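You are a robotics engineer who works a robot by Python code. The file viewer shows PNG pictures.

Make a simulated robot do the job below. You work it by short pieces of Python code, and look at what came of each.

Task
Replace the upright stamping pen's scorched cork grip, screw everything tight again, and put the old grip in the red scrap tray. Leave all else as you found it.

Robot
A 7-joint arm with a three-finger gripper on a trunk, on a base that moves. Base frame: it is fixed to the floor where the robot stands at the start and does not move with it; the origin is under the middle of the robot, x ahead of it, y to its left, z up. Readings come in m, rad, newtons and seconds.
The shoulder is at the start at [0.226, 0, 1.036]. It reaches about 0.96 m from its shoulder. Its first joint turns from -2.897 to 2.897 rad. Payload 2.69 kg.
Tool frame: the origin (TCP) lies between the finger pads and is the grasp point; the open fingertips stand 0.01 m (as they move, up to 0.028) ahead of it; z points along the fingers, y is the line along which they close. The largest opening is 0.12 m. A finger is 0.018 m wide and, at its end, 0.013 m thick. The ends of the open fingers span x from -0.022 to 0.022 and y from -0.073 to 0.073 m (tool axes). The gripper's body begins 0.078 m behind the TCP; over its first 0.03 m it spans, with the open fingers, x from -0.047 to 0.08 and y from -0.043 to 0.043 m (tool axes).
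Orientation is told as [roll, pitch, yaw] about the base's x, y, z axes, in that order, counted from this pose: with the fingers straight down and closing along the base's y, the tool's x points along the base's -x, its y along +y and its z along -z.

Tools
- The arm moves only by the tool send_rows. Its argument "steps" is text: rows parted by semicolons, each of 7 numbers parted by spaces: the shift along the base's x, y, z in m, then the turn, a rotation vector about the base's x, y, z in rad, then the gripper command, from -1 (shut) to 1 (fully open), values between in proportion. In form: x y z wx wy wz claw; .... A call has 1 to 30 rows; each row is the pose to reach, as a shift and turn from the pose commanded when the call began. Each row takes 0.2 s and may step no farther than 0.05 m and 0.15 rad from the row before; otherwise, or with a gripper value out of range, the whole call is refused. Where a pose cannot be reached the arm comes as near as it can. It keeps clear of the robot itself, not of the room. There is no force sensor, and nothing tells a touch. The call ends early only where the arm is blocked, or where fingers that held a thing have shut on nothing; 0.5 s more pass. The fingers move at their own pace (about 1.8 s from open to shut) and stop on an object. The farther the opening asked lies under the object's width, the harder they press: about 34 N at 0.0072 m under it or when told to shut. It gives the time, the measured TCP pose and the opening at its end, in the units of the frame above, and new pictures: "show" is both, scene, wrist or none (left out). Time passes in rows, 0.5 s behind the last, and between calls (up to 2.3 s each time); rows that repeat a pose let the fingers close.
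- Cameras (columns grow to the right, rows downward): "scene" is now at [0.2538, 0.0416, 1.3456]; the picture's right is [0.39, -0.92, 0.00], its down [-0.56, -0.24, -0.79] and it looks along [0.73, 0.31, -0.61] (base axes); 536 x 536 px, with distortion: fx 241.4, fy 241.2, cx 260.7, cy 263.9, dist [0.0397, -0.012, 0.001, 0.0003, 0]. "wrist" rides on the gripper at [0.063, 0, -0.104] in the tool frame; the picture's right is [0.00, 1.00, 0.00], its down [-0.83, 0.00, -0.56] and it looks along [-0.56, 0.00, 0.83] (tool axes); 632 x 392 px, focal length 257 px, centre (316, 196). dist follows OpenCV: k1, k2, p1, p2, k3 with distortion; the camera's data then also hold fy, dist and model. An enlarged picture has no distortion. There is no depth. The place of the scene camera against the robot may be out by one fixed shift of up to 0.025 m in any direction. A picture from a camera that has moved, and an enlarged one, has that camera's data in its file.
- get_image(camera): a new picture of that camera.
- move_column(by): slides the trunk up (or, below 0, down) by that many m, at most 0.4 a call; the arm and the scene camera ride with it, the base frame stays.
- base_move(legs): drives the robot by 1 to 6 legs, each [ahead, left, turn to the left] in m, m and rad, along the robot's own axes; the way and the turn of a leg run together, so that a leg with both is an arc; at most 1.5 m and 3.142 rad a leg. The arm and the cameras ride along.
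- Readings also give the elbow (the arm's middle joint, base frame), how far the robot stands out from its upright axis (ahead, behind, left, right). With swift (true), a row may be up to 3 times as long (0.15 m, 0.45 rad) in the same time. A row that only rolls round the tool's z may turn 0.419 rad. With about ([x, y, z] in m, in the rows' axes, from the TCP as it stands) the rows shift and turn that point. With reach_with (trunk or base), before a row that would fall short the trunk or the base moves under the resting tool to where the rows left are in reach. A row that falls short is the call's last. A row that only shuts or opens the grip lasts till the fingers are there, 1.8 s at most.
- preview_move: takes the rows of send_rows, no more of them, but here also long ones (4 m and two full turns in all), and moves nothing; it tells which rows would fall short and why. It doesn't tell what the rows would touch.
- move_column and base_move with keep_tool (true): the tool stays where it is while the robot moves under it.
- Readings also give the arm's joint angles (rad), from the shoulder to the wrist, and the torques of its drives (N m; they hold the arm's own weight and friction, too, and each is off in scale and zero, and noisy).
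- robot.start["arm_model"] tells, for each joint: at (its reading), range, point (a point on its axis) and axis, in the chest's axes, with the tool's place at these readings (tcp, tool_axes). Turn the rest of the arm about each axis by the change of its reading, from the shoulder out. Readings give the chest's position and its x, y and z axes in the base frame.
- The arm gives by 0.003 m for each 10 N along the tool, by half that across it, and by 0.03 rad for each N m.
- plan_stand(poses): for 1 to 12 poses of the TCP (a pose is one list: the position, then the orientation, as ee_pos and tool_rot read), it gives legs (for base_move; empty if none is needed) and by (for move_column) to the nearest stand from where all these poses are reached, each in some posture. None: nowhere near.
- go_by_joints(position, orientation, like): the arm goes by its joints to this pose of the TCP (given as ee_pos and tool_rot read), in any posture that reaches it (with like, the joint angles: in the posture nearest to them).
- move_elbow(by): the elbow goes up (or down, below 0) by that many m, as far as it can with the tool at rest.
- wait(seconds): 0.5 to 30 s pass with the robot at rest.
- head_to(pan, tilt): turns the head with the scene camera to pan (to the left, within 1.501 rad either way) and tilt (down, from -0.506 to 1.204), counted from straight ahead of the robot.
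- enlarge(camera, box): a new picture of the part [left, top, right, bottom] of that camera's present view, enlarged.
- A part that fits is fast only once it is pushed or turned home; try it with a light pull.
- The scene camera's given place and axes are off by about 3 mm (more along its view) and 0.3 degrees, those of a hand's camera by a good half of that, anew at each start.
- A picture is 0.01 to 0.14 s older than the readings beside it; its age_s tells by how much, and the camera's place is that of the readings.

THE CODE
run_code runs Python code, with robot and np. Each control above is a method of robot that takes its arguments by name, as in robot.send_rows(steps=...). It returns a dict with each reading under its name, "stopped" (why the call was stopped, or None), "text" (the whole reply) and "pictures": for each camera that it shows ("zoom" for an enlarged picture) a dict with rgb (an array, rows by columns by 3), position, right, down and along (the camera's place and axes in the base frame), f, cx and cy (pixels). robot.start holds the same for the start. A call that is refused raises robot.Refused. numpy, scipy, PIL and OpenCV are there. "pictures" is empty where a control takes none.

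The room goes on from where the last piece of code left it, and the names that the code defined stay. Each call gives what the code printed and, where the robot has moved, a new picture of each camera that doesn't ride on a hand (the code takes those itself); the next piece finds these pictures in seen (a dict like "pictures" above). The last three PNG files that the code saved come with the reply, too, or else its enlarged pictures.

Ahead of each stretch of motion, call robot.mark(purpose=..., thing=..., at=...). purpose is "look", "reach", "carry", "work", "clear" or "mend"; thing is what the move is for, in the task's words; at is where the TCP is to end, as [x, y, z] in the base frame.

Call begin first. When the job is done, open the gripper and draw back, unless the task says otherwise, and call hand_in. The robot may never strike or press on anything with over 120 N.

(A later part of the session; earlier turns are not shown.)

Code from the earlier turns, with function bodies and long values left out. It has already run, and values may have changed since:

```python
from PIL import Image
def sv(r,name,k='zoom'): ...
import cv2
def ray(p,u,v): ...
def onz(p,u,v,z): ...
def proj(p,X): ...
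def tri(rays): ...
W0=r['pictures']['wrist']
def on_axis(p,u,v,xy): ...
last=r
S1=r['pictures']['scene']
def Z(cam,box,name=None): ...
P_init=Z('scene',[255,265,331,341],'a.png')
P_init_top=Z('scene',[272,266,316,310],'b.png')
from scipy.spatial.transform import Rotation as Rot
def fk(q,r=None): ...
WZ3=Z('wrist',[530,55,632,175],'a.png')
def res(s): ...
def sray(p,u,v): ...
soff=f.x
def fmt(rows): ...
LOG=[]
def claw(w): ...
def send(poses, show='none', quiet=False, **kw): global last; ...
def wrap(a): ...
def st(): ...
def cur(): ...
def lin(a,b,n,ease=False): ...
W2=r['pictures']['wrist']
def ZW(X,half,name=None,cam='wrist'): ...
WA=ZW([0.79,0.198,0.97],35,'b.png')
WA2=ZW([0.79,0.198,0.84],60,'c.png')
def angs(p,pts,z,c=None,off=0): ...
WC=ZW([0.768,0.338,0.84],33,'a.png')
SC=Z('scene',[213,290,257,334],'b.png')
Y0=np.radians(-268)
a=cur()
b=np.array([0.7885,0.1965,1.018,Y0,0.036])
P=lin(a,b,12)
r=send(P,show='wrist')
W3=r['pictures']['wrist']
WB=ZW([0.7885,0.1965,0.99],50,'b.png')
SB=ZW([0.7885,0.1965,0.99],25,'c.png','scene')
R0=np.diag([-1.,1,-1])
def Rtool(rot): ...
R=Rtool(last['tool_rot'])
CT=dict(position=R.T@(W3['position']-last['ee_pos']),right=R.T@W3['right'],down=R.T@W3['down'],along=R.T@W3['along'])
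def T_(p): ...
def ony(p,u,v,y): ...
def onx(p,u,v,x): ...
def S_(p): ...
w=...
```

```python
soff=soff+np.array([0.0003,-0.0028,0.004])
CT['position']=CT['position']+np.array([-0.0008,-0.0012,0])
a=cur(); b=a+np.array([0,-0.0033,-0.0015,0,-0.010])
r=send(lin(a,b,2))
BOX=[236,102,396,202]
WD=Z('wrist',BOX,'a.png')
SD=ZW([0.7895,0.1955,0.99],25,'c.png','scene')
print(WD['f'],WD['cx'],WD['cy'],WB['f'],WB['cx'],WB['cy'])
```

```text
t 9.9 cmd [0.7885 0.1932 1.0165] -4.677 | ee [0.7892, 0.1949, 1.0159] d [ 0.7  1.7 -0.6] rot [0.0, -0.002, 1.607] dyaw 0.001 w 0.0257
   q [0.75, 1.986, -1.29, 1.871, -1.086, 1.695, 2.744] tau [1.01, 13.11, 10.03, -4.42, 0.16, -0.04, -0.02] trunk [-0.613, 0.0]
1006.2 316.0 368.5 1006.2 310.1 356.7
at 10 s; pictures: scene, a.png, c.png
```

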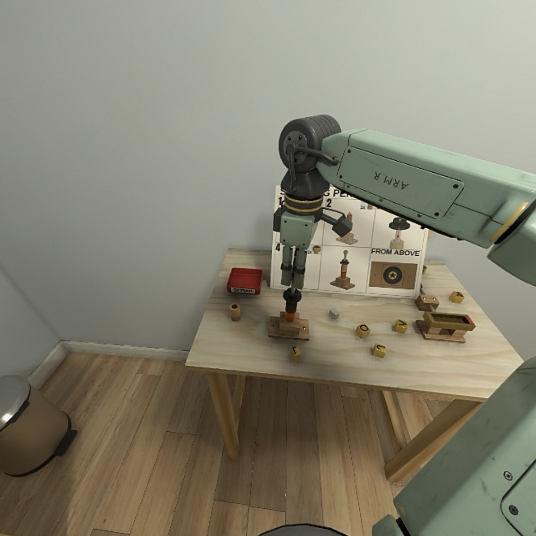

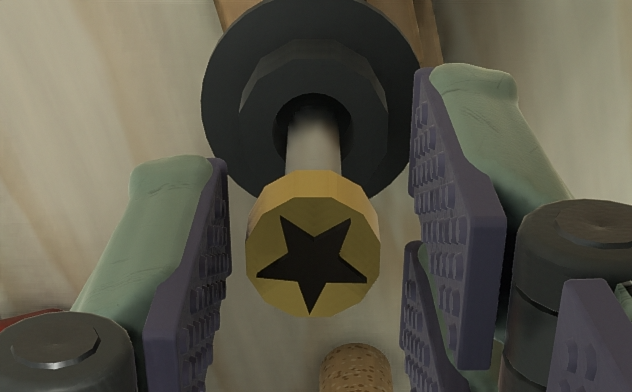

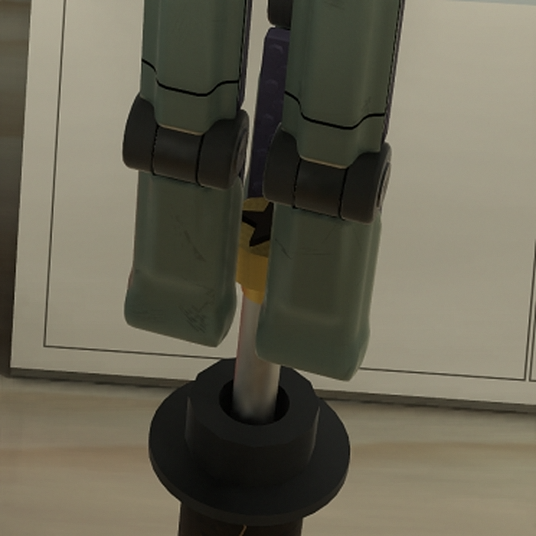

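```python
pts=[(280,217),(351,218),(369,281),(310,314),(256,277)]
for z in (0.013,0.0145,0.016): print(angs(T_(WD),pts,z))
for u,v in [(226,162),(231,270),(416,70),(409,190),(406,243),(400,343)]: print(onz(T_(WD),u,v,0.0275))
print('bore',onz(T_(WD),313,131,1.0159-0.9527))
for u,v in [(125,323),(217,347),(256,355),(348,379)]: print(onx(S_(SD),u,v,0.7895-0.025))
m=np.mean(pts,0)
print(tri([ray(WA,304.8,268.8),ray(WB,312.2,219.2),ray(WD,*m),sray(P_init_top,274.4,102.2)]))
```

```text
(array([ 0.0001, -0.0007,  0.013 ]), array([ -33.2267,   37.098 ,  110.4674, -176.9638, -106.2776]), array([0.0078, 0.0081, 0.008 , 0.008 , 0.008 ]))
(array([-0.0007, -0.0007,  0.0145]), array([ -33.2267,   37.098 ,  110.4674, -176.9638, -106.2776]), array([0.0079, 0.0082, 0.0081, 0.0081, 0.0081]))
(array([-0.0015, -0.0007,  0.016 ]), array([ -33.2267,   37.098 ,  110.4674, -176.9638, -106.2776]), array([0.008 , 0.0083, 0.0082, 0.0082, 0.0082]))
[ 0.0082 -0.0129  0.0275]
[-0.0089 -0.013   0.0275]
[0.0212 0.0129 0.0275]
[0.004  0.0129 0.0275]
[-0.0043  0.0129  0.0275]
[-0.0217  0.0129  0.0275]
bore [-0.0006 -0.0008  0.0632]
[0.7645 0.2163 0.9881]
[0.7645 0.1978 0.9885]
[0.7645 0.1901 0.9893]
[0.7645 0.1723 0.9897]
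(array([0.7889, 0.1949, 1.0013]), [0.0007348122129239698, 0.00041316837689040246, 0.0012453343236434884, 0.00044835599860373204])
at 10 s; pictures: none, as the robot has not moved
```

```python
AX=np.array([0.7892,0.1936])
a=cur(); b=a.copy(); b[:2]=AX; b[4]=0.0
r=send([b,b])
WE=Z('wrist',BOX,'a.png')
robot.mark(purpose='work',thing='star head of the stamping pen',at=[AX[0],AX[1],1.019])
a=cur(); b=a+np.array([0,0,0.0008,np.pi/2,0])
try:
    r=send(lin(a,b,5))
except robot.Refused as e:
    print(e); b[2]=a[2]; r=send(lin(a,b,5))
WF=Z('wrist',BOX,'b.png')
SBOX=[272,262,316,306]
SF=Z('scene',SBOX,'c.png')
```

```text
t 10.9 cmd [0.7892 0.1936 1.0165] -4.677 | ee [0.7908, 0.1944, 1.0155] d [ 1.6  0.8 -1. ] rot [0.0, -0.002, 1.607] dyaw 0.001 w 0.018
   q [0.747, 1.986, -1.292, 1.868, -1.086, 1.695, 2.742] tau [0.53, 14.31, 9.77, -4.49, 0.37, -0.32, -0.02] trunk [-0.613, 0.0]
t 12.4 cmd [0.7892 0.1936 1.0173] -3.107 | ee [0.7901, 0.1948, 1.0155] d [ 0.9  1.2 -1.8] rot [0.0, -0.001, -3.102] dyaw 0.005 w 0.018
   q [0.705, 1.871, -1.216, 1.869, -1.168, 1.803, 1.227] tau [2.59, 14.76, 10.4, -4.86, -0.39, 0.58, 0.06] trunk [-0.613, 0.0]
at 12 s; pictures: scene, a.png, b.png, c.png
```

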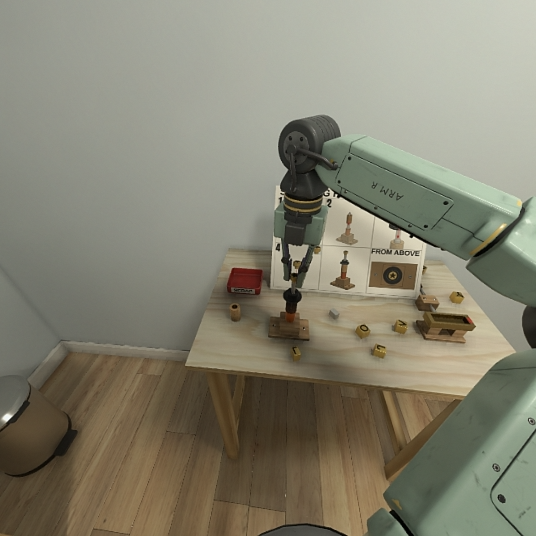

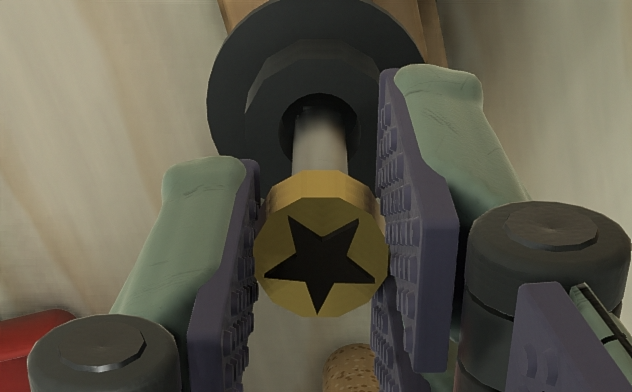

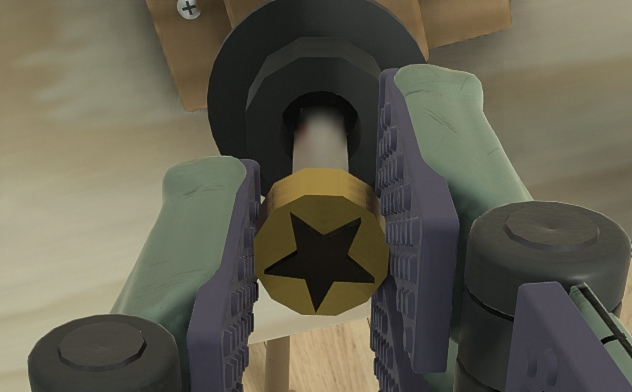

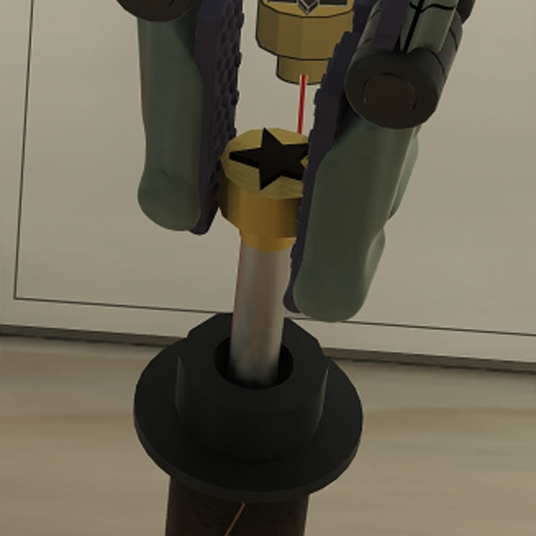

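```python
a=cur(); b=a+np.array([0,0,0.0006,np.radians(230),0])
r=send(lin(a,b,11))
WG=Z('wrist',BOX,'b.png')
SG=Z('scene',SBOX,'c.png')
```

```text
t 15.0 cmd [0.7892 0.1936 1.0179] 0.908 | ee [0.789, 0.1929, 1.0165] d [-0.2 -0.7 -1.4] rot [-0.001, 0.002, 0.911] dyaw 0.003 w 0.018
   q [0.691, 1.834, -1.189, 1.868, -1.194, 1.845, -2.772] tau [1.4, 15.5, 11.81, -4.56, -0.1, -0.07, -0.07] trunk [-0.613, 0.0]
at 15 s; pictures: scene, b.png, c.png
```

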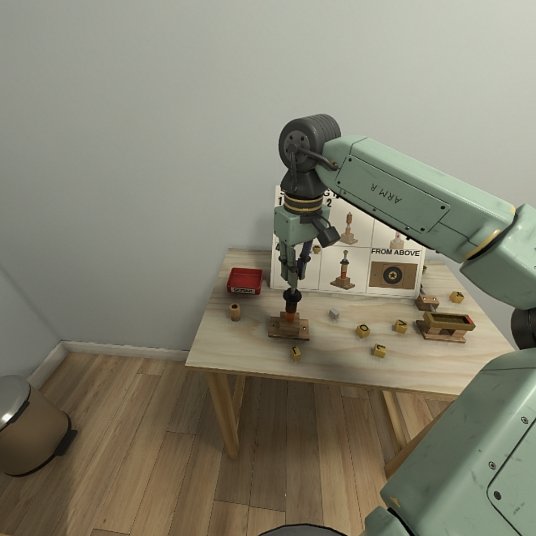

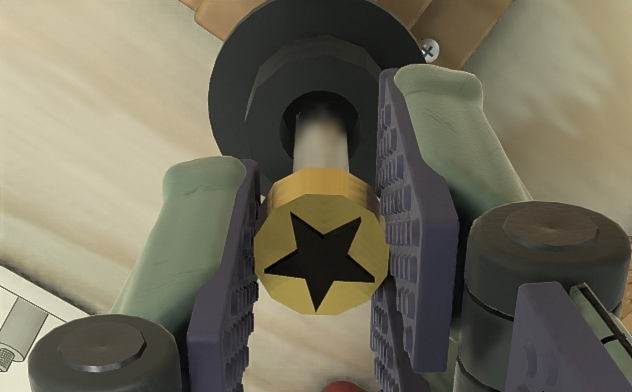

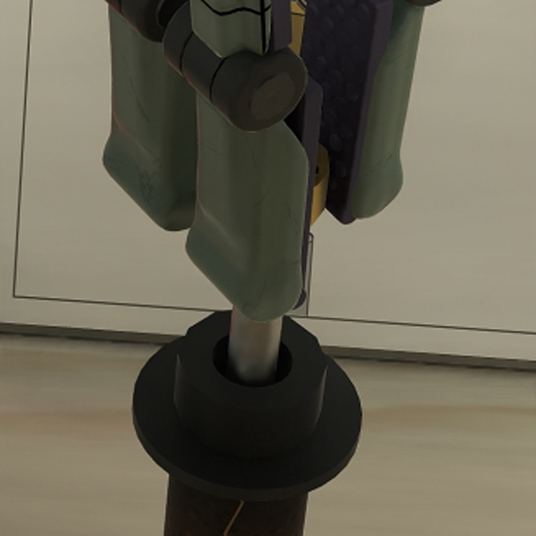

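```python
a=cur(); b=a+np.array([0,0,0.003,0,0])
r=send([b])
WH=Z('wrist',BOX,'b.png')
SH=Z('scene',SBOX,'c.png')
def shift(A,B,box):
    l,t,r_,b=box; m=25
    g=lambda p: cv2.GaussianBlur(cv2.cvtColor(p['rgb'],cv2.COLOR_RGB2GRAY).astype(np.float32),(0,0),1)
    T=g(A)[t:b,l:r_]; t0=max(0,t-m); l0=max(0,l-m); I=g(B)[t0:b+m,l0:r_+m]
    M=cv2.matchTemplate(I,T,cv2.TM_CCOEFF_NORMED); _,mx,_,(x,y)=cv2.minMaxLoc(M)
    def sub(a,b,c): return 0.5*(a-c)/(a-2*b+c)
    dx=sub(*M[y,x-1:x+2]) if 0<x<M.shape[1]-1 else 0; dy=sub(*M[y-1:y+2,x]) if 0<y<M.shape[0]-1 else 0
    return round(float(x+dx+l0-l),2),round(float(y+dy+t0-t),2),round(mx,3)
print('finger in scene',shift(SG,SH,[95,130,200,240]),'collar',shift(SG,SH,[130,380,370,500]),'px/mm',SG['f']/0.52/1000*0.75)
```

```text
t 15.3 cmd [0.7892 0.1936 1.0209] 0.908 | ee [0.789, 0.1929, 1.0165] d [-0.2 -0.7 -4.4] rot [-0.001, 0.002, 0.91] dyaw 0.002 w 0.018
   q [0.689, 1.836, -1.189, 1.868, -1.192, 1.847, -2.772] tau [1.7, 18.26, 14.85, -6.42, -0.26, -0.2, 0.12] trunk [-0.613, 0.0]
finger in scene (-0.41, -0.68, 0.999) collar (-0.21, -0.48, 0.999) px/mm 4.243701923076923
at 15 s; pictures: scene, b.png, c.png
```

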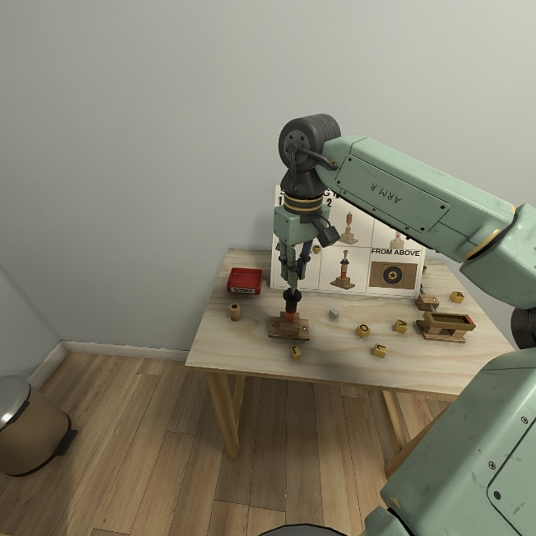

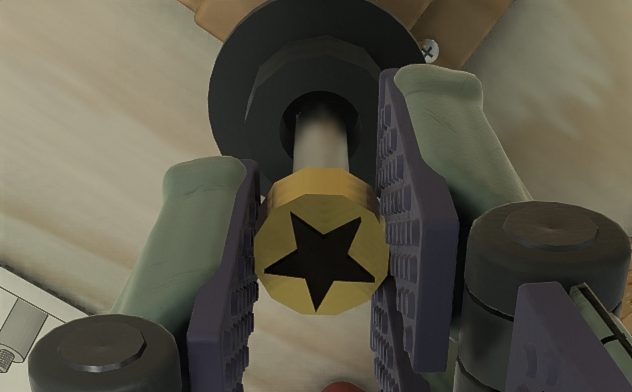

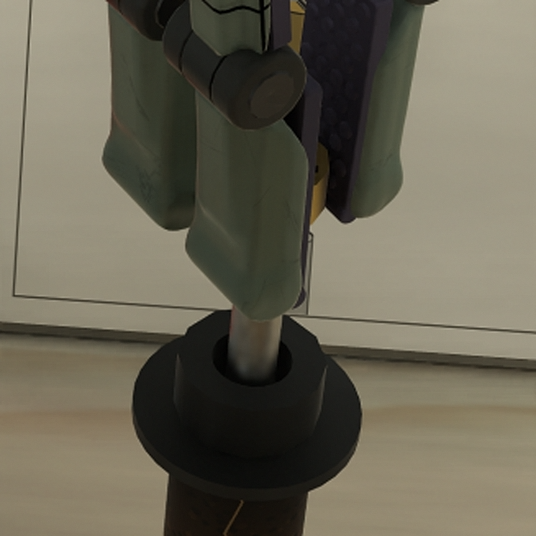

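```python
def rewind(deg,z,wopen=0.028):
    a=cur(); P=[]
    b=a.copy(); b[2]=z
    if abs(a[2]-z)>2e-4: P.append(b.copy())
    b[4]=wopen; P.append(b.copy())
    c=b+np.array([0,0,0,np.radians(deg),0]); P+=lin(b,c,int(np.ceil(abs(np.radians(deg))/0.41)))
    return send(P)
r=rewind(-300,1.0173)
WI=Z('wrist',BOX,'a.png')
a=cur(); a[4]=0
b=a+np.array([0,0,0.0028,np.radians(300),0])
P=lin(a,b,14)
r=send([a]+P)
WJ=Z('wrist',BOX,'b.png')
SJ=Z('scene',SBOX,'c.png')
print('finger in scene',shift(SG,SJ,[95,130,200,240]),'collar',shift(SG,SJ,[130,380,370,500]))
```

```text
t 19.1 cmd [0.7892 0.1936 1.0173] -4.328 | ee [0.7898, 0.1952, 1.0175] d [0.6 1.6 0.2] rot [0.0, -0.003, 1.951] dyaw -0.004 w 0.0277
   q [0.749, 1.991, -1.288, 1.866, -1.082, 1.693, 2.396] tau [1.43, 13.86, 9.44, -5.02, 0.14, -0.15, 0.04] trunk [-0.613, 0.0]
t 23.1 cmd [0.7892 0.1936 1.0201] 0.908 | ee [0.79, 0.1949, 1.0179] d [ 0.8  1.3 -2.2] rot [-0.001, 0.002, 0.906] dyaw -0.002 w 0.0179
   q [0.681, 1.819, -1.173, 1.868, -1.206, 1.866, -2.759] tau [1.22, 16.23, 12.35, -4.92, -0.04, -0.09, -0.04] trunk [-0.613, 0.0]
finger in scene (-1.6, -8.21, 0.998) collar (0.12, -2.06, 1.0)
at 23 s; pictures: scene, a.png, b.png, c.png
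```

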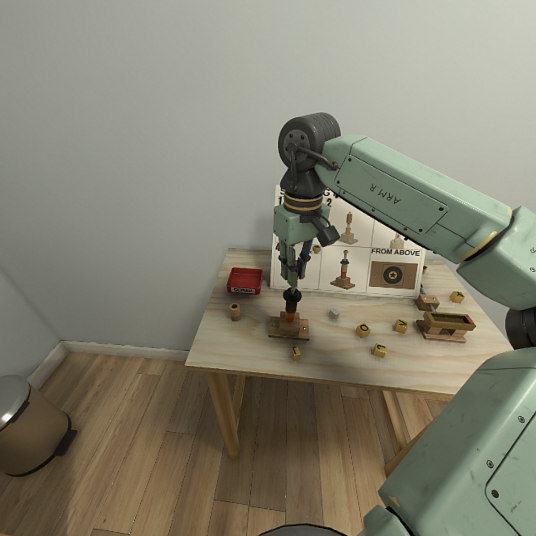

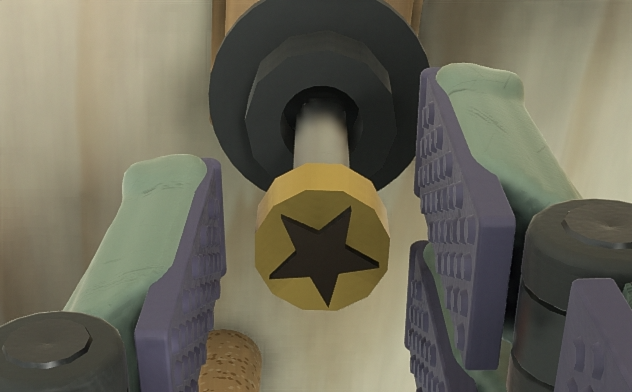

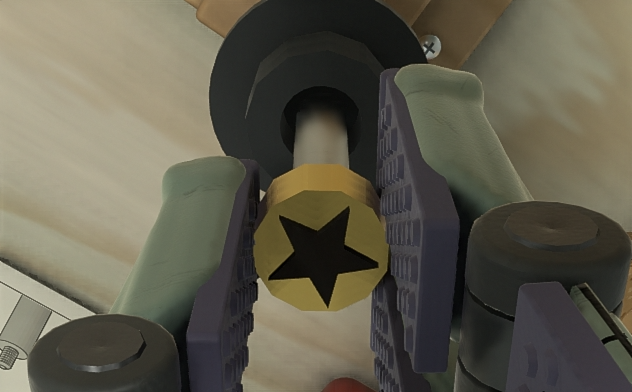

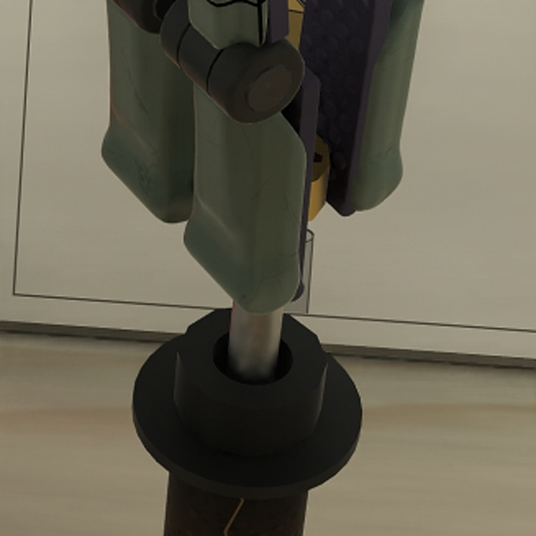

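```python
print('sliver',shift(SG,SJ,[314,140,335,230]))
r=rewind(-326,1.0173)
WI=Z('wrist',BOX,'a.png')
a=cur(); a[4]=0
b=a+np.array([0,0,0.0035,np.radians(330),0])
P=lin(a,b,15)
r=send([a]+P)
WK=Z('wrist',BOX,'b.png')
SK=Z('scene',SBOX,'c.png')
print('finger in scene',shift(SJ,SK,[180,200,310,320]),'collar',shift(SJ,SK,[130,380,370,500]))
```

```text
sliver (1.19, -6.45, 0.993)
t 27.1 cmd [0.7892 0.1936 1.0173] -4.782 | ee [0.7894, 0.1952, 1.018] d [0.2 1.6 0.7] rot [-0.003, 0.001, 1.498] dyaw -0.003 w 0.0276
   q [0.75, 2.002, -1.295, 1.868, -1.079, 1.686, 2.85] tau [1.56, 14.16, 8.91, -4.45, 0.14, 0.06, 0.02] trunk [-0.613, 0.0]
t 31.4 cmd [0.7892 0.1936 1.0208] 0.977 | ee [0.7898, 0.1932, 1.0194] d [ 0.6 -0.4 -1.4] rot [-0.001, 0.001, 0.983] dyaw 0.006 w 0.0179
   q [0.679, 1.813, -1.169, 1.866, -1.208, 1.871, -2.834] tau [0.94, 15.91, 11.94, -4.76, -0.07, 0.32, 0.03] trunk [-0.613, 0.0]
finger in scene (3.05, 0.09, 0.882) collar (-0.25, 0.87, 0.999)
at 31 s; pictures: scene, a.png, b.png, c.png
```

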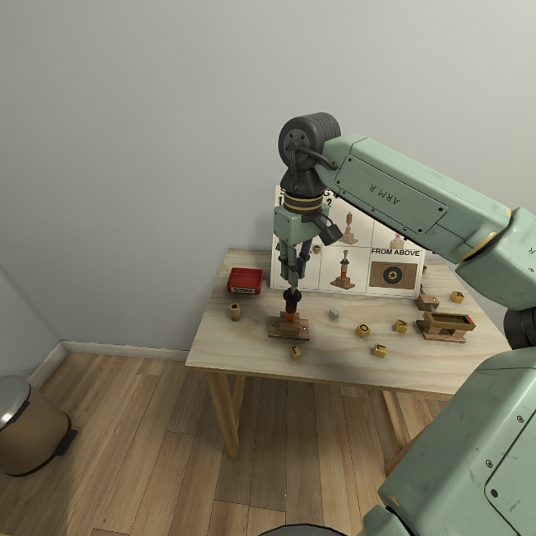

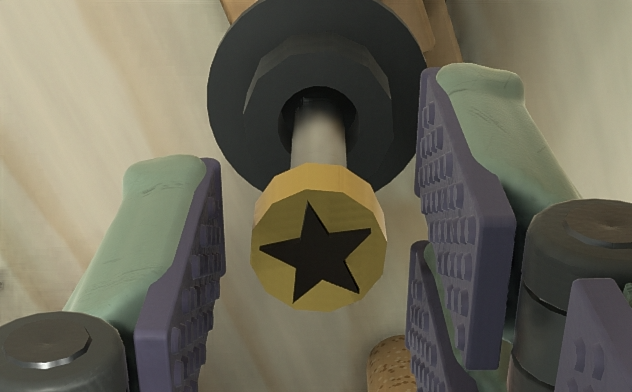

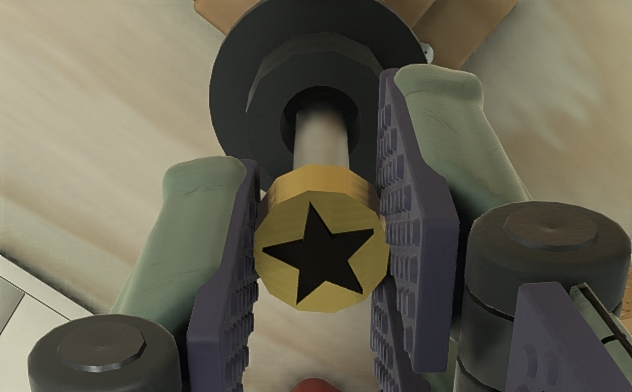

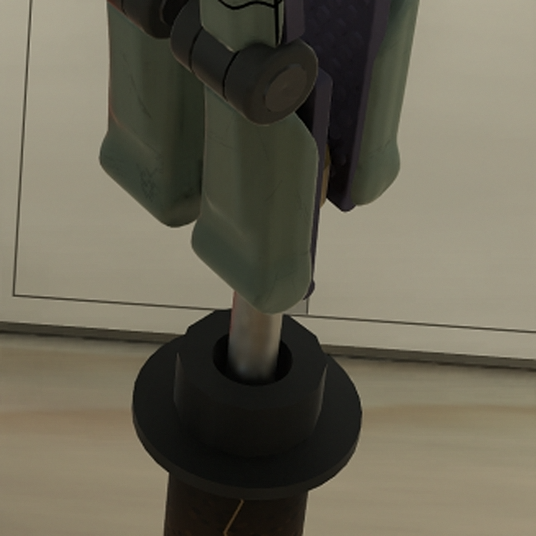

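```python
a=cur(); b=a+np.array([0,0,0.003,0,0])
r=send([b])
WL=Z('wrist',BOX,'b.png')
SL=Z('scene',SBOX,'c.png')
print('finger in scene',shift(SK,SL,[95,130,200,240]),'collar',shift(SK,SL,[130,380,370,500]),'star in hand',shift(WK,WL,[260,195,385,312]))
```

```text
t 31.8 cmd [0.7892 0.1936 1.0238] 0.977 | ee [0.7898, 0.1932, 1.0194] d [ 0.6 -0.4 -4.4] rot [-0.001, 0.003, 0.981] dyaw 0.004 w 0.0179
   q [0.684, 1.826, -1.176, 1.866, -1.199, 1.861, -2.838] tau [2.96, 16.94, 14.05, -6.13, -0.74, 0.51, -0.01] trunk [-0.613, 0.0]
finger in scene (0.6, -0.24, 0.999) collar (0.54, -0.13, 0.999) star in hand (0.06, -0.01, 1.0)
at 32 s; pictures: scene, b.png, c.png
```

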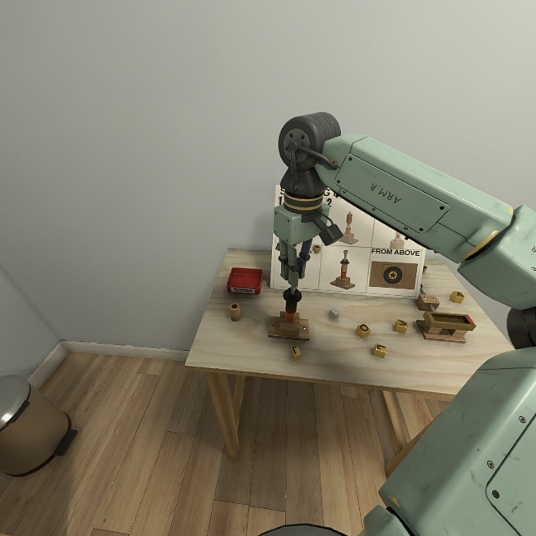

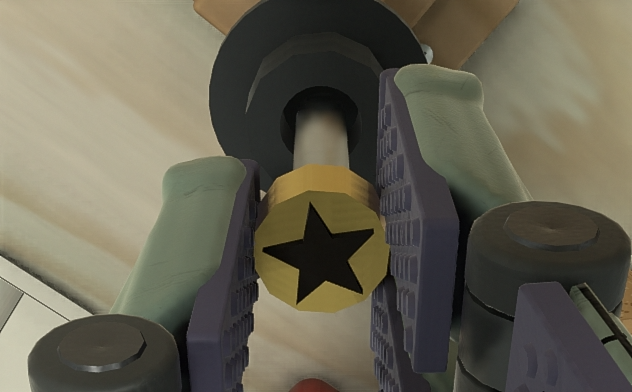

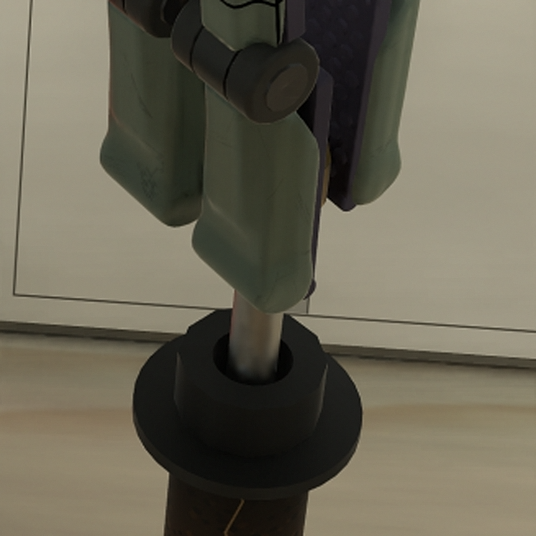

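```python
r=rewind(-44,1.018)
SM=Z('scene',[272,266,316,310],'c.png')
print('collar',shift(P_init_top,SM,[130,330,370,450]),'neck',shift(P_init_top,SM,[230,160,295,205]))
A=np.hstack([P_init_top['rgb'][40:280,170:370],SM['rgb'][40:280,170:370]])
Image.fromarray(A).resize((1200,720),Image.BICUBIC).save('b.png')
```

```text
t 33.3 cmd [0.7892 0.1936 1.018 ] 0.209 | ee [0.7905, 0.1941, 1.0179] d [ 1.3  0.5 -0.1] rot [-0.001, 0.002, 0.205] dyaw -0.004 w 0.0279
   q [0.723, 1.918, -1.243, 1.864, -1.136, 1.766, -2.105] tau [1.01, 14.39, 9.29, -3.94, 0.08, 0.03, 0.0] trunk [-0.613, 0.0]
collar (-0.86, 3.21, 0.988) neck (-0.21, -3.24, 0.859)
at 33 s; pictures: scene, c.png, b.png
```

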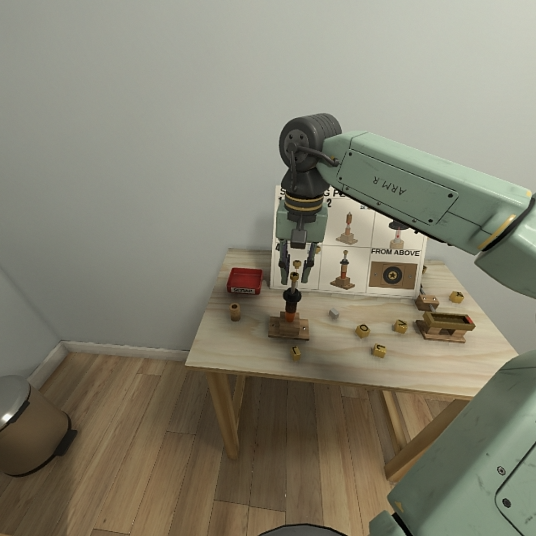

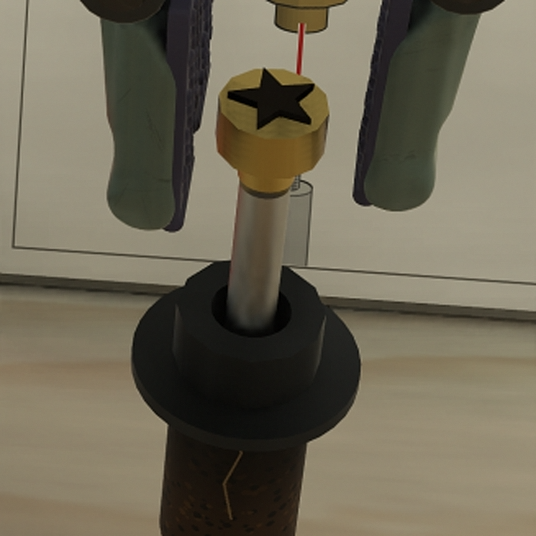

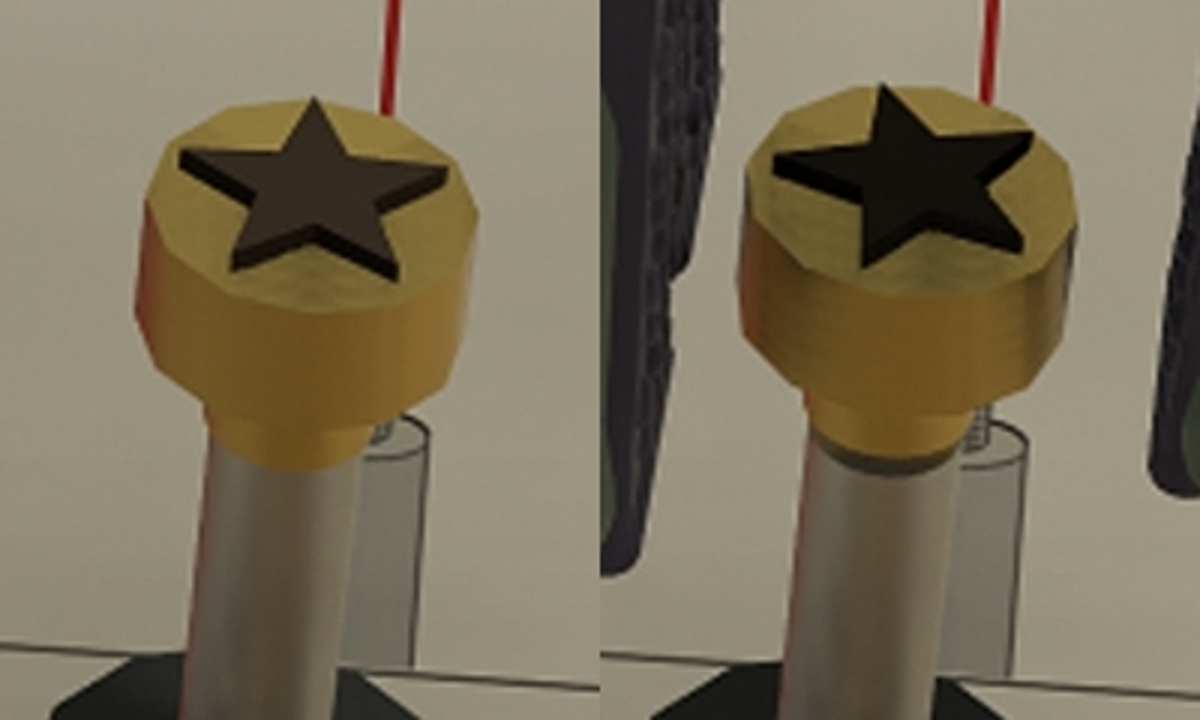

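```python
def roll(deg,dz=0,w=None,pre=()):
    a=cur(); P=[]
    if w is not None and w!=a[4]: a[4]=w; P.append(a.copy())
    b=a+np.array([0,0,dz,np.radians(deg),0])
    return send(P+lin(a,b,int(np.ceil(abs(np.radians(deg))/0.40))))
roll(-286)
roll(330,dz=0.0045,w=0)
WN=Z('wrist',BOX,'b.png')
SN=Z('scene',SBOX,'c.png')
print('finger in scene',shift(SK,SN,[95,130,200,240]),'collar',shift(SK,SN,[130,380,370,500]))
```

```text
t 36.3 cmd [0.7892 0.1936 1.018 ] -4.782 | ee [0.7902, 0.1952, 1.0174] d [ 1.   1.6 -0.6] rot [-0.002, -0.002, 1.5] dyaw -0.001 w 0.0279
   q [0.754, 2.016, -1.307, 1.866, -1.07, 1.67, 2.84] tau [1.15, 13.34, 9.17, -5.2, 0.15, -0.09, -0.02] trunk [-0.613, 0.0]
t 40.6 cmd [0.7892 0.1936 1.0225] 0.977 | ee [0.7892, 0.1944, 1.0186] d [ 0.   0.8 -3.9] rot [0.001, 0.002, 0.986] dyaw 0.009 w 0.018
   q [0.686, 1.831, -1.18, 1.862, -1.194, 1.855, -2.843] tau [1.24, 17.8, 14.83, -5.68, -0.34, -0.29, -0.01] trunk [-0.613, 0.0]
finger in scene (-0.54, -4.46, 0.999) collar (0.7, -2.88, 0.999)
at 41 s; pictures: scene, b.png, c.png
```

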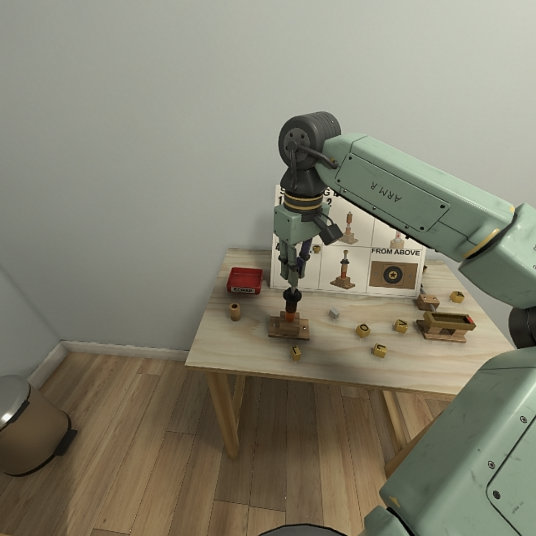

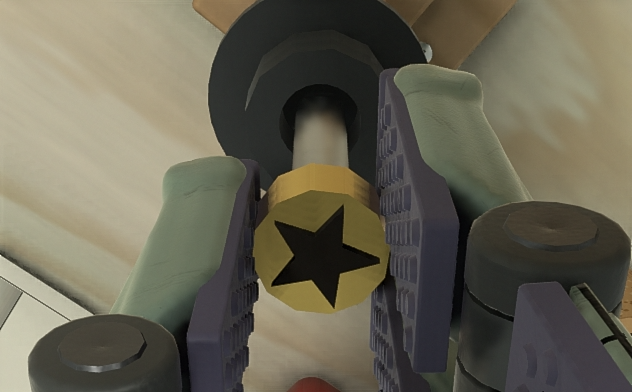

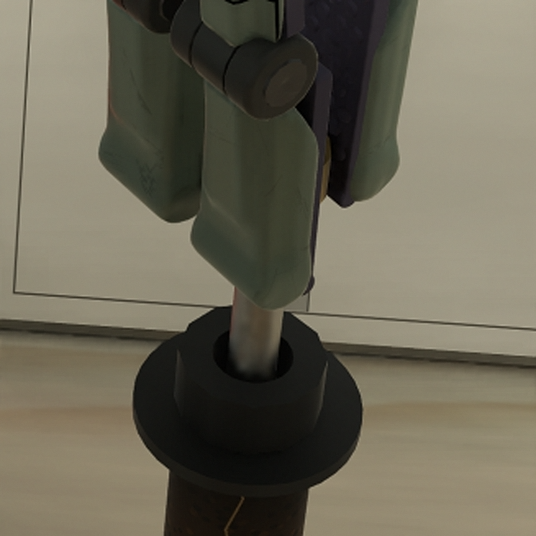

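```python
r=rewind(-44,1.0185)
SM2=Z('scene',[272,266,316,310],'c.png')
print('collar',shift(P_init_top,SM2,[130,330,370,450]),'neck',shift(P_init_top,SM2,[230,160,295,205]))
A=np.hstack([SM['rgb'][40:280,170:370],SM2['rgb'][40:280,170:370]])
Image.fromarray(A).resize((1200,720),Image.BICUBIC).save('b.png')
```

```text
t 41.9 cmd [0.7892 0.1936 1.0185] 0.209 | ee [0.7891, 0.1936, 1.0181] d [-0.1  0.  -0.4] rot [-0.006, 0.0, 0.207] dyaw -0.002 w 0.0274
   q [0.724, 1.927, -1.244, 1.864, -1.131, 1.763, -2.11] tau [1.15, 13.17, 9.67, -4.44, 0.22, -0.07, 0.04] trunk [-0.613, 0.0]
collar (0.3, -0.06, 0.988) neck (1.34, -9.82, 0.868)
at 42 s; pictures: scene, c.png, b.png
```

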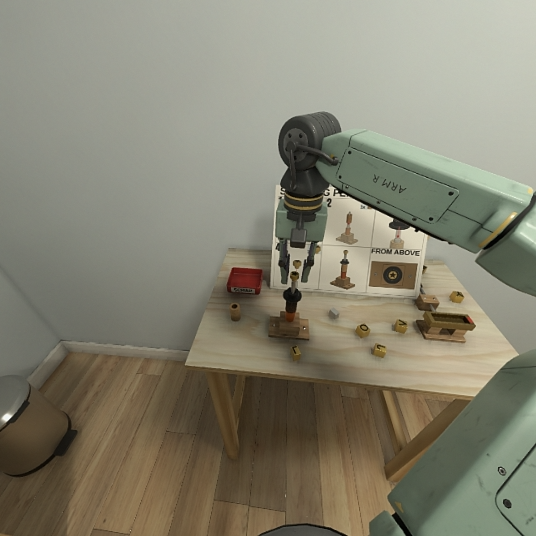

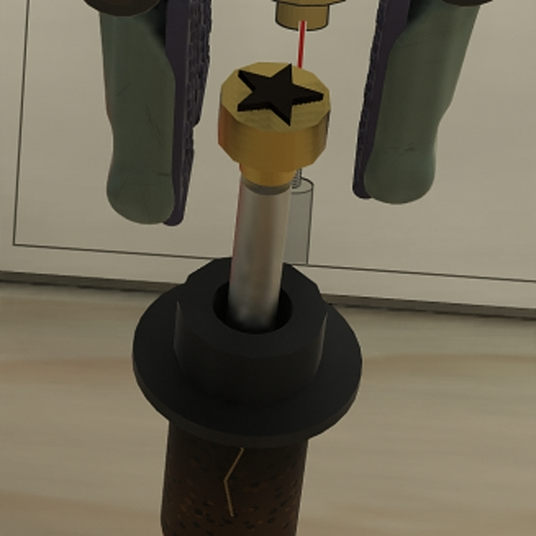

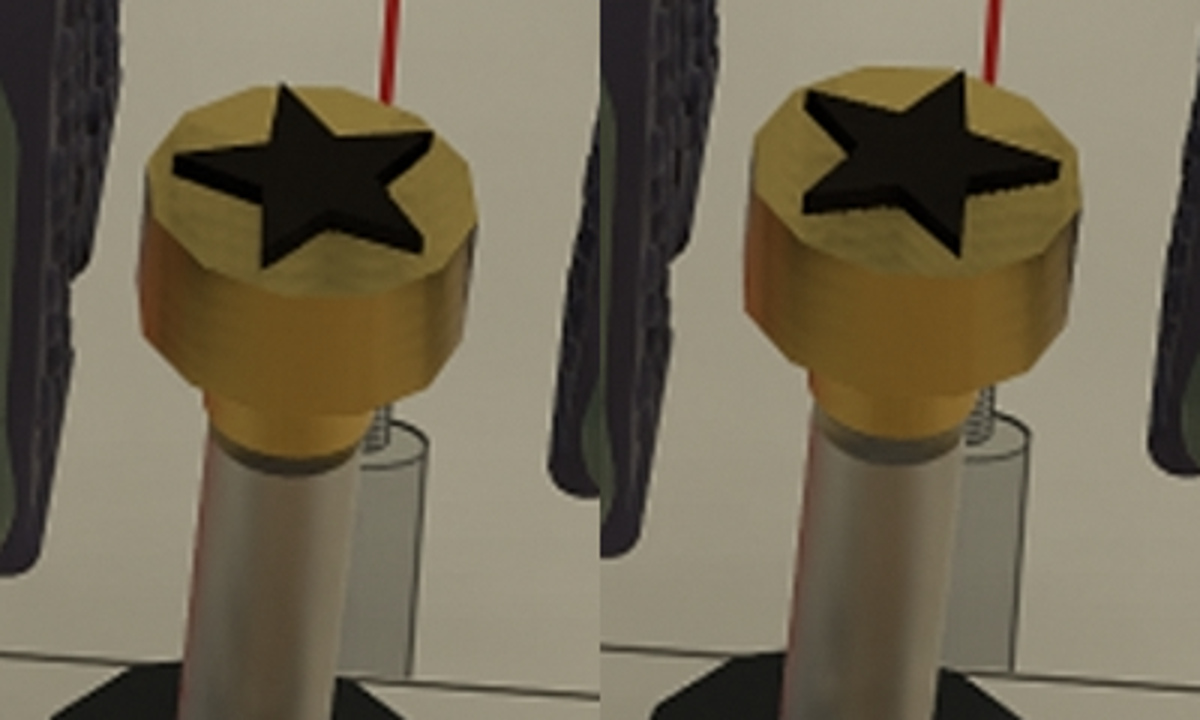

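```python
roll(-286)
roll(330,dz=0.0042,w=0)
WN=Z('wrist',BOX,'b.png')
SN2=Z('scene',SBOX,'c.png')
print('finger in scene',shift(SN,SN2,[95,130,200,240]),'collar',shift(SN,SN2,[130,380,370,500]))
```

```text
t 45.0 cmd [0.7892 0.1936 1.0185] -4.782 | ee [0.7902, 0.1945, 1.0166] d [ 1.   0.9 -1.9] rot [-0.004, 0.002, 1.496] dyaw -0.005 w 0.0274
   q [0.761, 2.03, -1.312, 1.871, -1.058, 1.658, 2.838] tau [1.54, 13.34, 9.25, -5.4, 0.2, -0.07, 0.03] trunk [-0.613, 0.0]
t 49.1 cmd [0.7892 0.1936 1.0227] 0.977 | ee [0.7897, 0.1934, 1.0221] d [ 0.5 -0.2 -0.6] rot [0.002, 0.002, 0.974] dyaw -0.003 w 0.0182
   q [0.688, 1.836, -1.178, 1.857, -1.189, 1.855, -2.84] tau [0.48, 15.52, 9.52, -3.42, 0.1, -0.1, 0.04] trunk [-0.613, 0.0]
finger in scene (7.14, -11.11, 1.0) collar (-1.48, 5.78, 0.998)
at 49 s; pictures: scene, b.png, c.png
```

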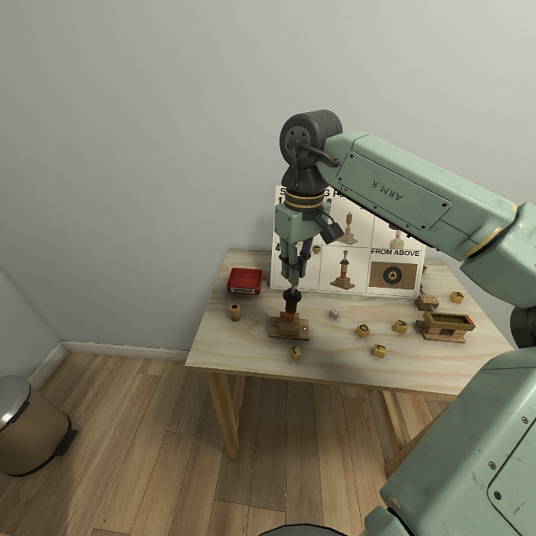

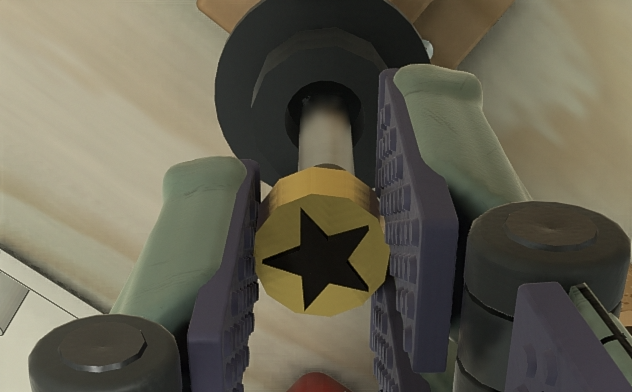

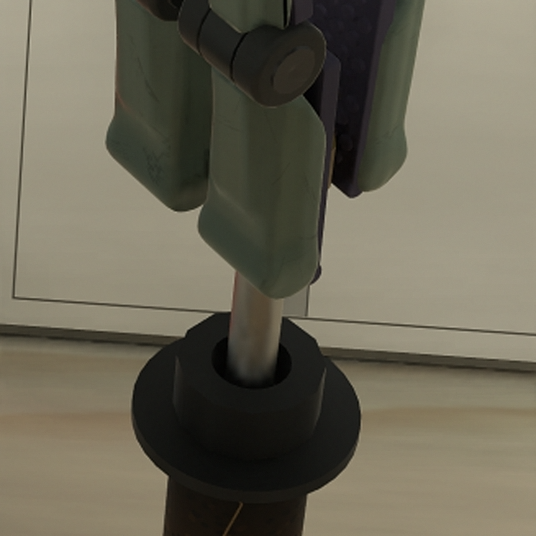

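```python
def Wc(p):  # wrist picture with the corrected camera place
    Rc=np.array([p['right'],p['down'],p['along']]).T; Rt=np.array([CT['right'],CT['down'],CT['along']]).T
    R=Rc@Rt.T
    return dict(p,position=p['position']+R@np.array([-0.0008,-0.0012,0]))
ck,e=tri([sray(SC,263,203),ray(Wc(WC),275,215),ray(Wc(W3),328,212.3)]); print('cork top',ck,e)
d=ck[:2]-SC['position'][:2]; d/=np.linalg.norm(d)
print('cork bottom',on_axis(S_(SC),277,387,ck[:2]-0.013*d)[0],'dia',127*on_axis(S_(SC),263,203,ck[:2])[1]/SC['f'],'bore',71*on_axis(S_(SC),263,203,ck[:2])[1]/SC['f'])
print('screwR',tri([sray(P_init,346,441),ray(Wc(WZ3),430,294),ray(Wc(WA2),423,166),ray(Wc(W3),306,51)]))
print('plate corner bottom',tri([sray(P_init,380,532),ray(Wc(WZ3),391,222)]))
ZT=0.820
n=np.array([0.957,0.291]); l=np.array([-0.291,0.957])
for u,v in [(186,361),(500,397),(229,248)]:
    X=onz(S_(S1),u,v,ZT); print(X,X[:2]@n,X[:2]@l)
HP=0.752*n+0.052*l; CP=0.755*n+0.125*l; print(HP,CP)
p=Z('scene',[180,240,340,400]); im=p['rgb'].copy()
for X in (HP,CP): cv2.circle(im,tuple(int(x) for x in proj(S_(p),[*X,ZT])),8,(0,0,255),2)
Image.fromarray(im).save('a.png')
```

```text
cork top [0.7695 0.3348 0.8643] [0.0003766535294375575, 0.0008847781245212693, 0.0011358853295072116]
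cork bottom [0.758  0.3288 0.8215] dia 0.02645439412017934 bore 0.0147894644293916
screwR (array([0.801 , 0.1594, 0.8295]), [0.0011091049410551803, 0.0012156012129786473, 0.0013836480245556742, 0.0010061422679162068])
plate corner bottom (array([0.7766, 0.1392, 0.8191]), [0.0011065844585188456, 0.0011065844585187977])
[0.6184 0.3805 0.82  ] 0.7025167040589723 0.184234934022002
[ 0.8013 -0.2335  0.82  ] 0.6989083138931661 -0.45661339757538005
[1.0538 0.5123 0.82  ] 1.1575707963183255 0.18366113135263315
[0.7045 0.2686] [0.6862 0.3393]
at 49 s; pictures: a.png
```

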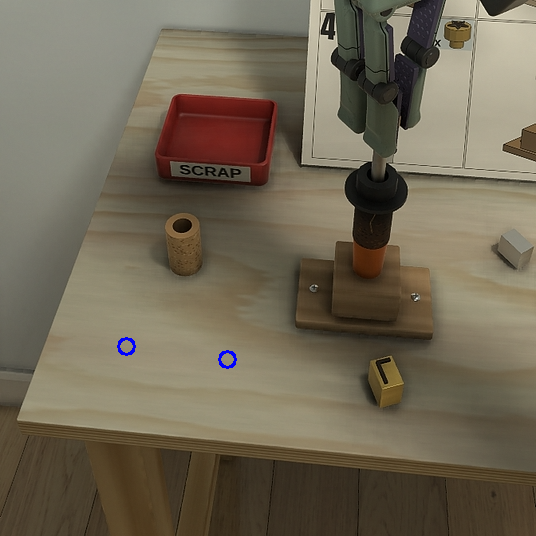

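```python
def smooth_path(wps,yaw1,w1=None,n=None,vmax=0.035,rad=0.02,yaw_span=(0,1),w_span=(0,1)):
    a=cur(); pts=[a[:3]]+[np.array(p,float) for p in wps]
    dense=[pts[0]]
    for i in range(1,len(pts)-1):
        u=pts[i-1]-pts[i]; v=pts[i+1]-pts[i]; ri=rad[i-1] if np.ndim(rad) else rad
        r1=min(ri,np.linalg.norm(u)*0.5); r2=min(ri,np.linalg.norm(v)*0.5)
        A=pts[i]+u/np.linalg.norm(u)*r1; B=pts[i]+v/np.linalg.norm(v)*r2
        for t in np.linspace(0,1,12): dense.append((1-t)**2*A+2*t*(1-t)*pts[i]+t*t*B)
    dense.append(pts[-1]); dense=np.array(dense)
    s=np.r_[0,np.cumsum(np.linalg.norm(np.diff(dense,axis=0),axis=1))]
    if n is None: n=int(max(np.ceil(s[-1]*1.45/vmax),np.ceil(abs(yaw1-a[3])/0.148/(yaw_span[1]-yaw_span[0])),2))
    t=np.arange(1,n+1)/n; e=0.2*t+0.8*(0.5-0.5*np.cos(np.pi*t))
    w1=a[4] if w1 is None else w1
    sp=lambda t,S: np.clip((t-S[0])/(S[1]-S[0]),0,1)
    return [np.array([*[np.interp(x*s[-1],s,dense[:,k]) for k in range(3)],a[3]+(yaw1-a[3])*sp(tt,yaw_span),a[4]+(w1-a[4])*sp(tt,w_span)]) for x,tt in zip(e,t)]
robot.mark(purpose='carry',thing='star head of the stamping pen',at=[HP[0],HP[1],0.852])
YH=np.radians(10)
P=smooth_path([[*AX,1.045],[*HP,1.03],[*HP,0.859]],YH,rad=[0.012,0.04],vmax=0.04,yaw_span=(0.1,0.95))
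print(np.array(P))
r=send(P)
WO=Z('wrist',BOX,'a.png')
SO=ZW([*HP,0.83],22,'b.png','scene')
SP=Z('scene',[272,266,316,310],'c.png')
```

```text
[[0.7892 0.1936 1.0327 0.9774 0.    ]
 [0.7806 0.2013 1.0435 0.9001 0.    ]
 [0.7606 0.2189 1.0399 0.8142 0.    ]
 [0.7361 0.2406 1.0356 0.7284 0.    ]
 [0.7117 0.2623 1.0207 0.6425 0.    ]
 [0.7045 0.2686 0.9846 0.5566 0.    ]
 [0.7045 0.2686 0.9477 0.4708 0.    ]
 [0.7045 0.2686 0.9148 0.3849 0.    ]
 [0.7045 0.2686 0.8879 0.299  0.    ]
 [0.7045 0.2686 0.869  0.2132 0.    ]
 [0.7045 0.2686 0.859  0.1745 0.    ]]
t 51.9 cmd [0.7045 0.2686 0.859 ] 0.175 | ee [0.703, 0.268, 0.8578] d [-1.5 -0.6 -1.2] rot [-0.004, 0.002, 0.175] dyaw 0.000 w 0.0182
   q [0.576, 1.859, -1.548, 2.197, -1.321, 1.424, -1.712] tau [1.74, 12.86, 9.72, -2.82, 0.14, -0.16, 0.02] trunk [-0.613, 0.0]
at 52 s; pictures: scene, a.png, b.png, c.png
```

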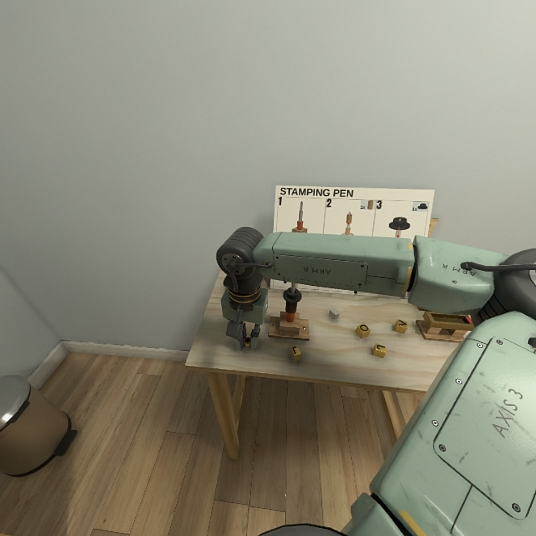

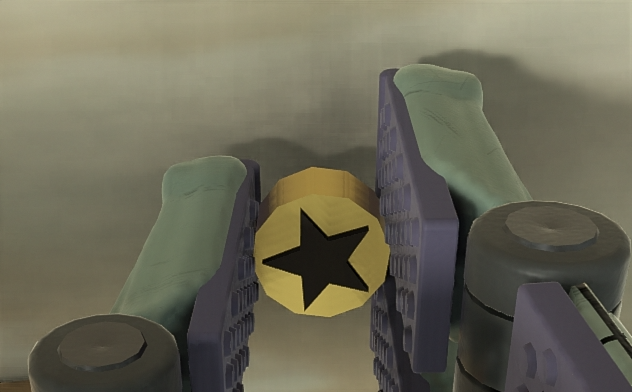

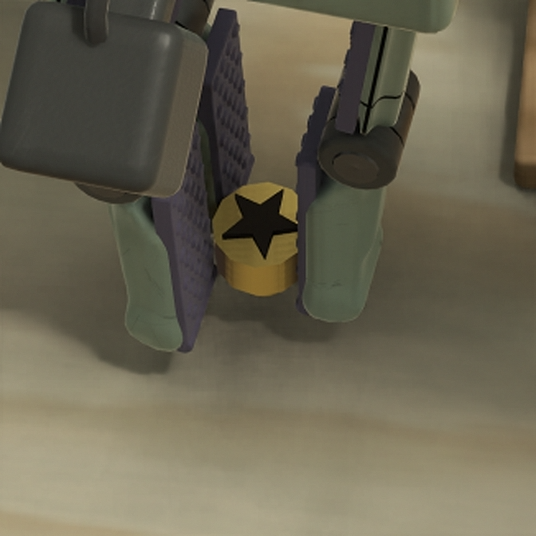

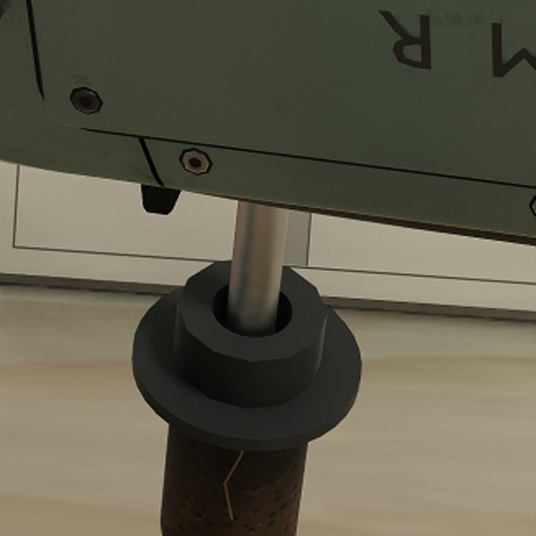

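```python
print(last['elbow'])
a=cur(); b=a.copy(); b[2]=0.8515
r=send(lin(a,b,2))
WO2=Z('wrist',BOX,'a.png')
SO2=ZW([*HP,0.83],22,'b.png','scene')
print(SO['cx'],SO['cy'],SO2['cx'],SO2['cy'])
print('head',shift(SO,SO2,[215,180,300,290]),'plate',shift(SO,SO2,[490,130,530,210]),'expected',proj(S_(SO),[*HP,0.8435-0.0075])-proj(S_(SO),[*HP,0.8435]))
```

```text
[0.6819, -0.0905, 1.1412]
t 52.7 cmd [0.7045 0.2686 0.8515] 0.175 | ee [0.7046, 0.2691, 0.8508] d [ 0.1  0.5 -0.7] rot [-0.004, 0.004, 0.177] dyaw 0.002 w 0.0182
   q [0.571, 1.85, -1.566, 2.199, -1.337, 1.415, -1.71] tau [1.35, 13.34, 9.78, -2.37, 0.21, -0.11, 0.03] trunk [-0.613, 0.0]
422.6 -705.1 422.6 -705.1
head (-2.23, 20.52, 0.976) plate (0.32, 0.06, 0.998) expected [ 1.3088 23.4236]
at 53 s; pictures: scene, a.png, b.png
```

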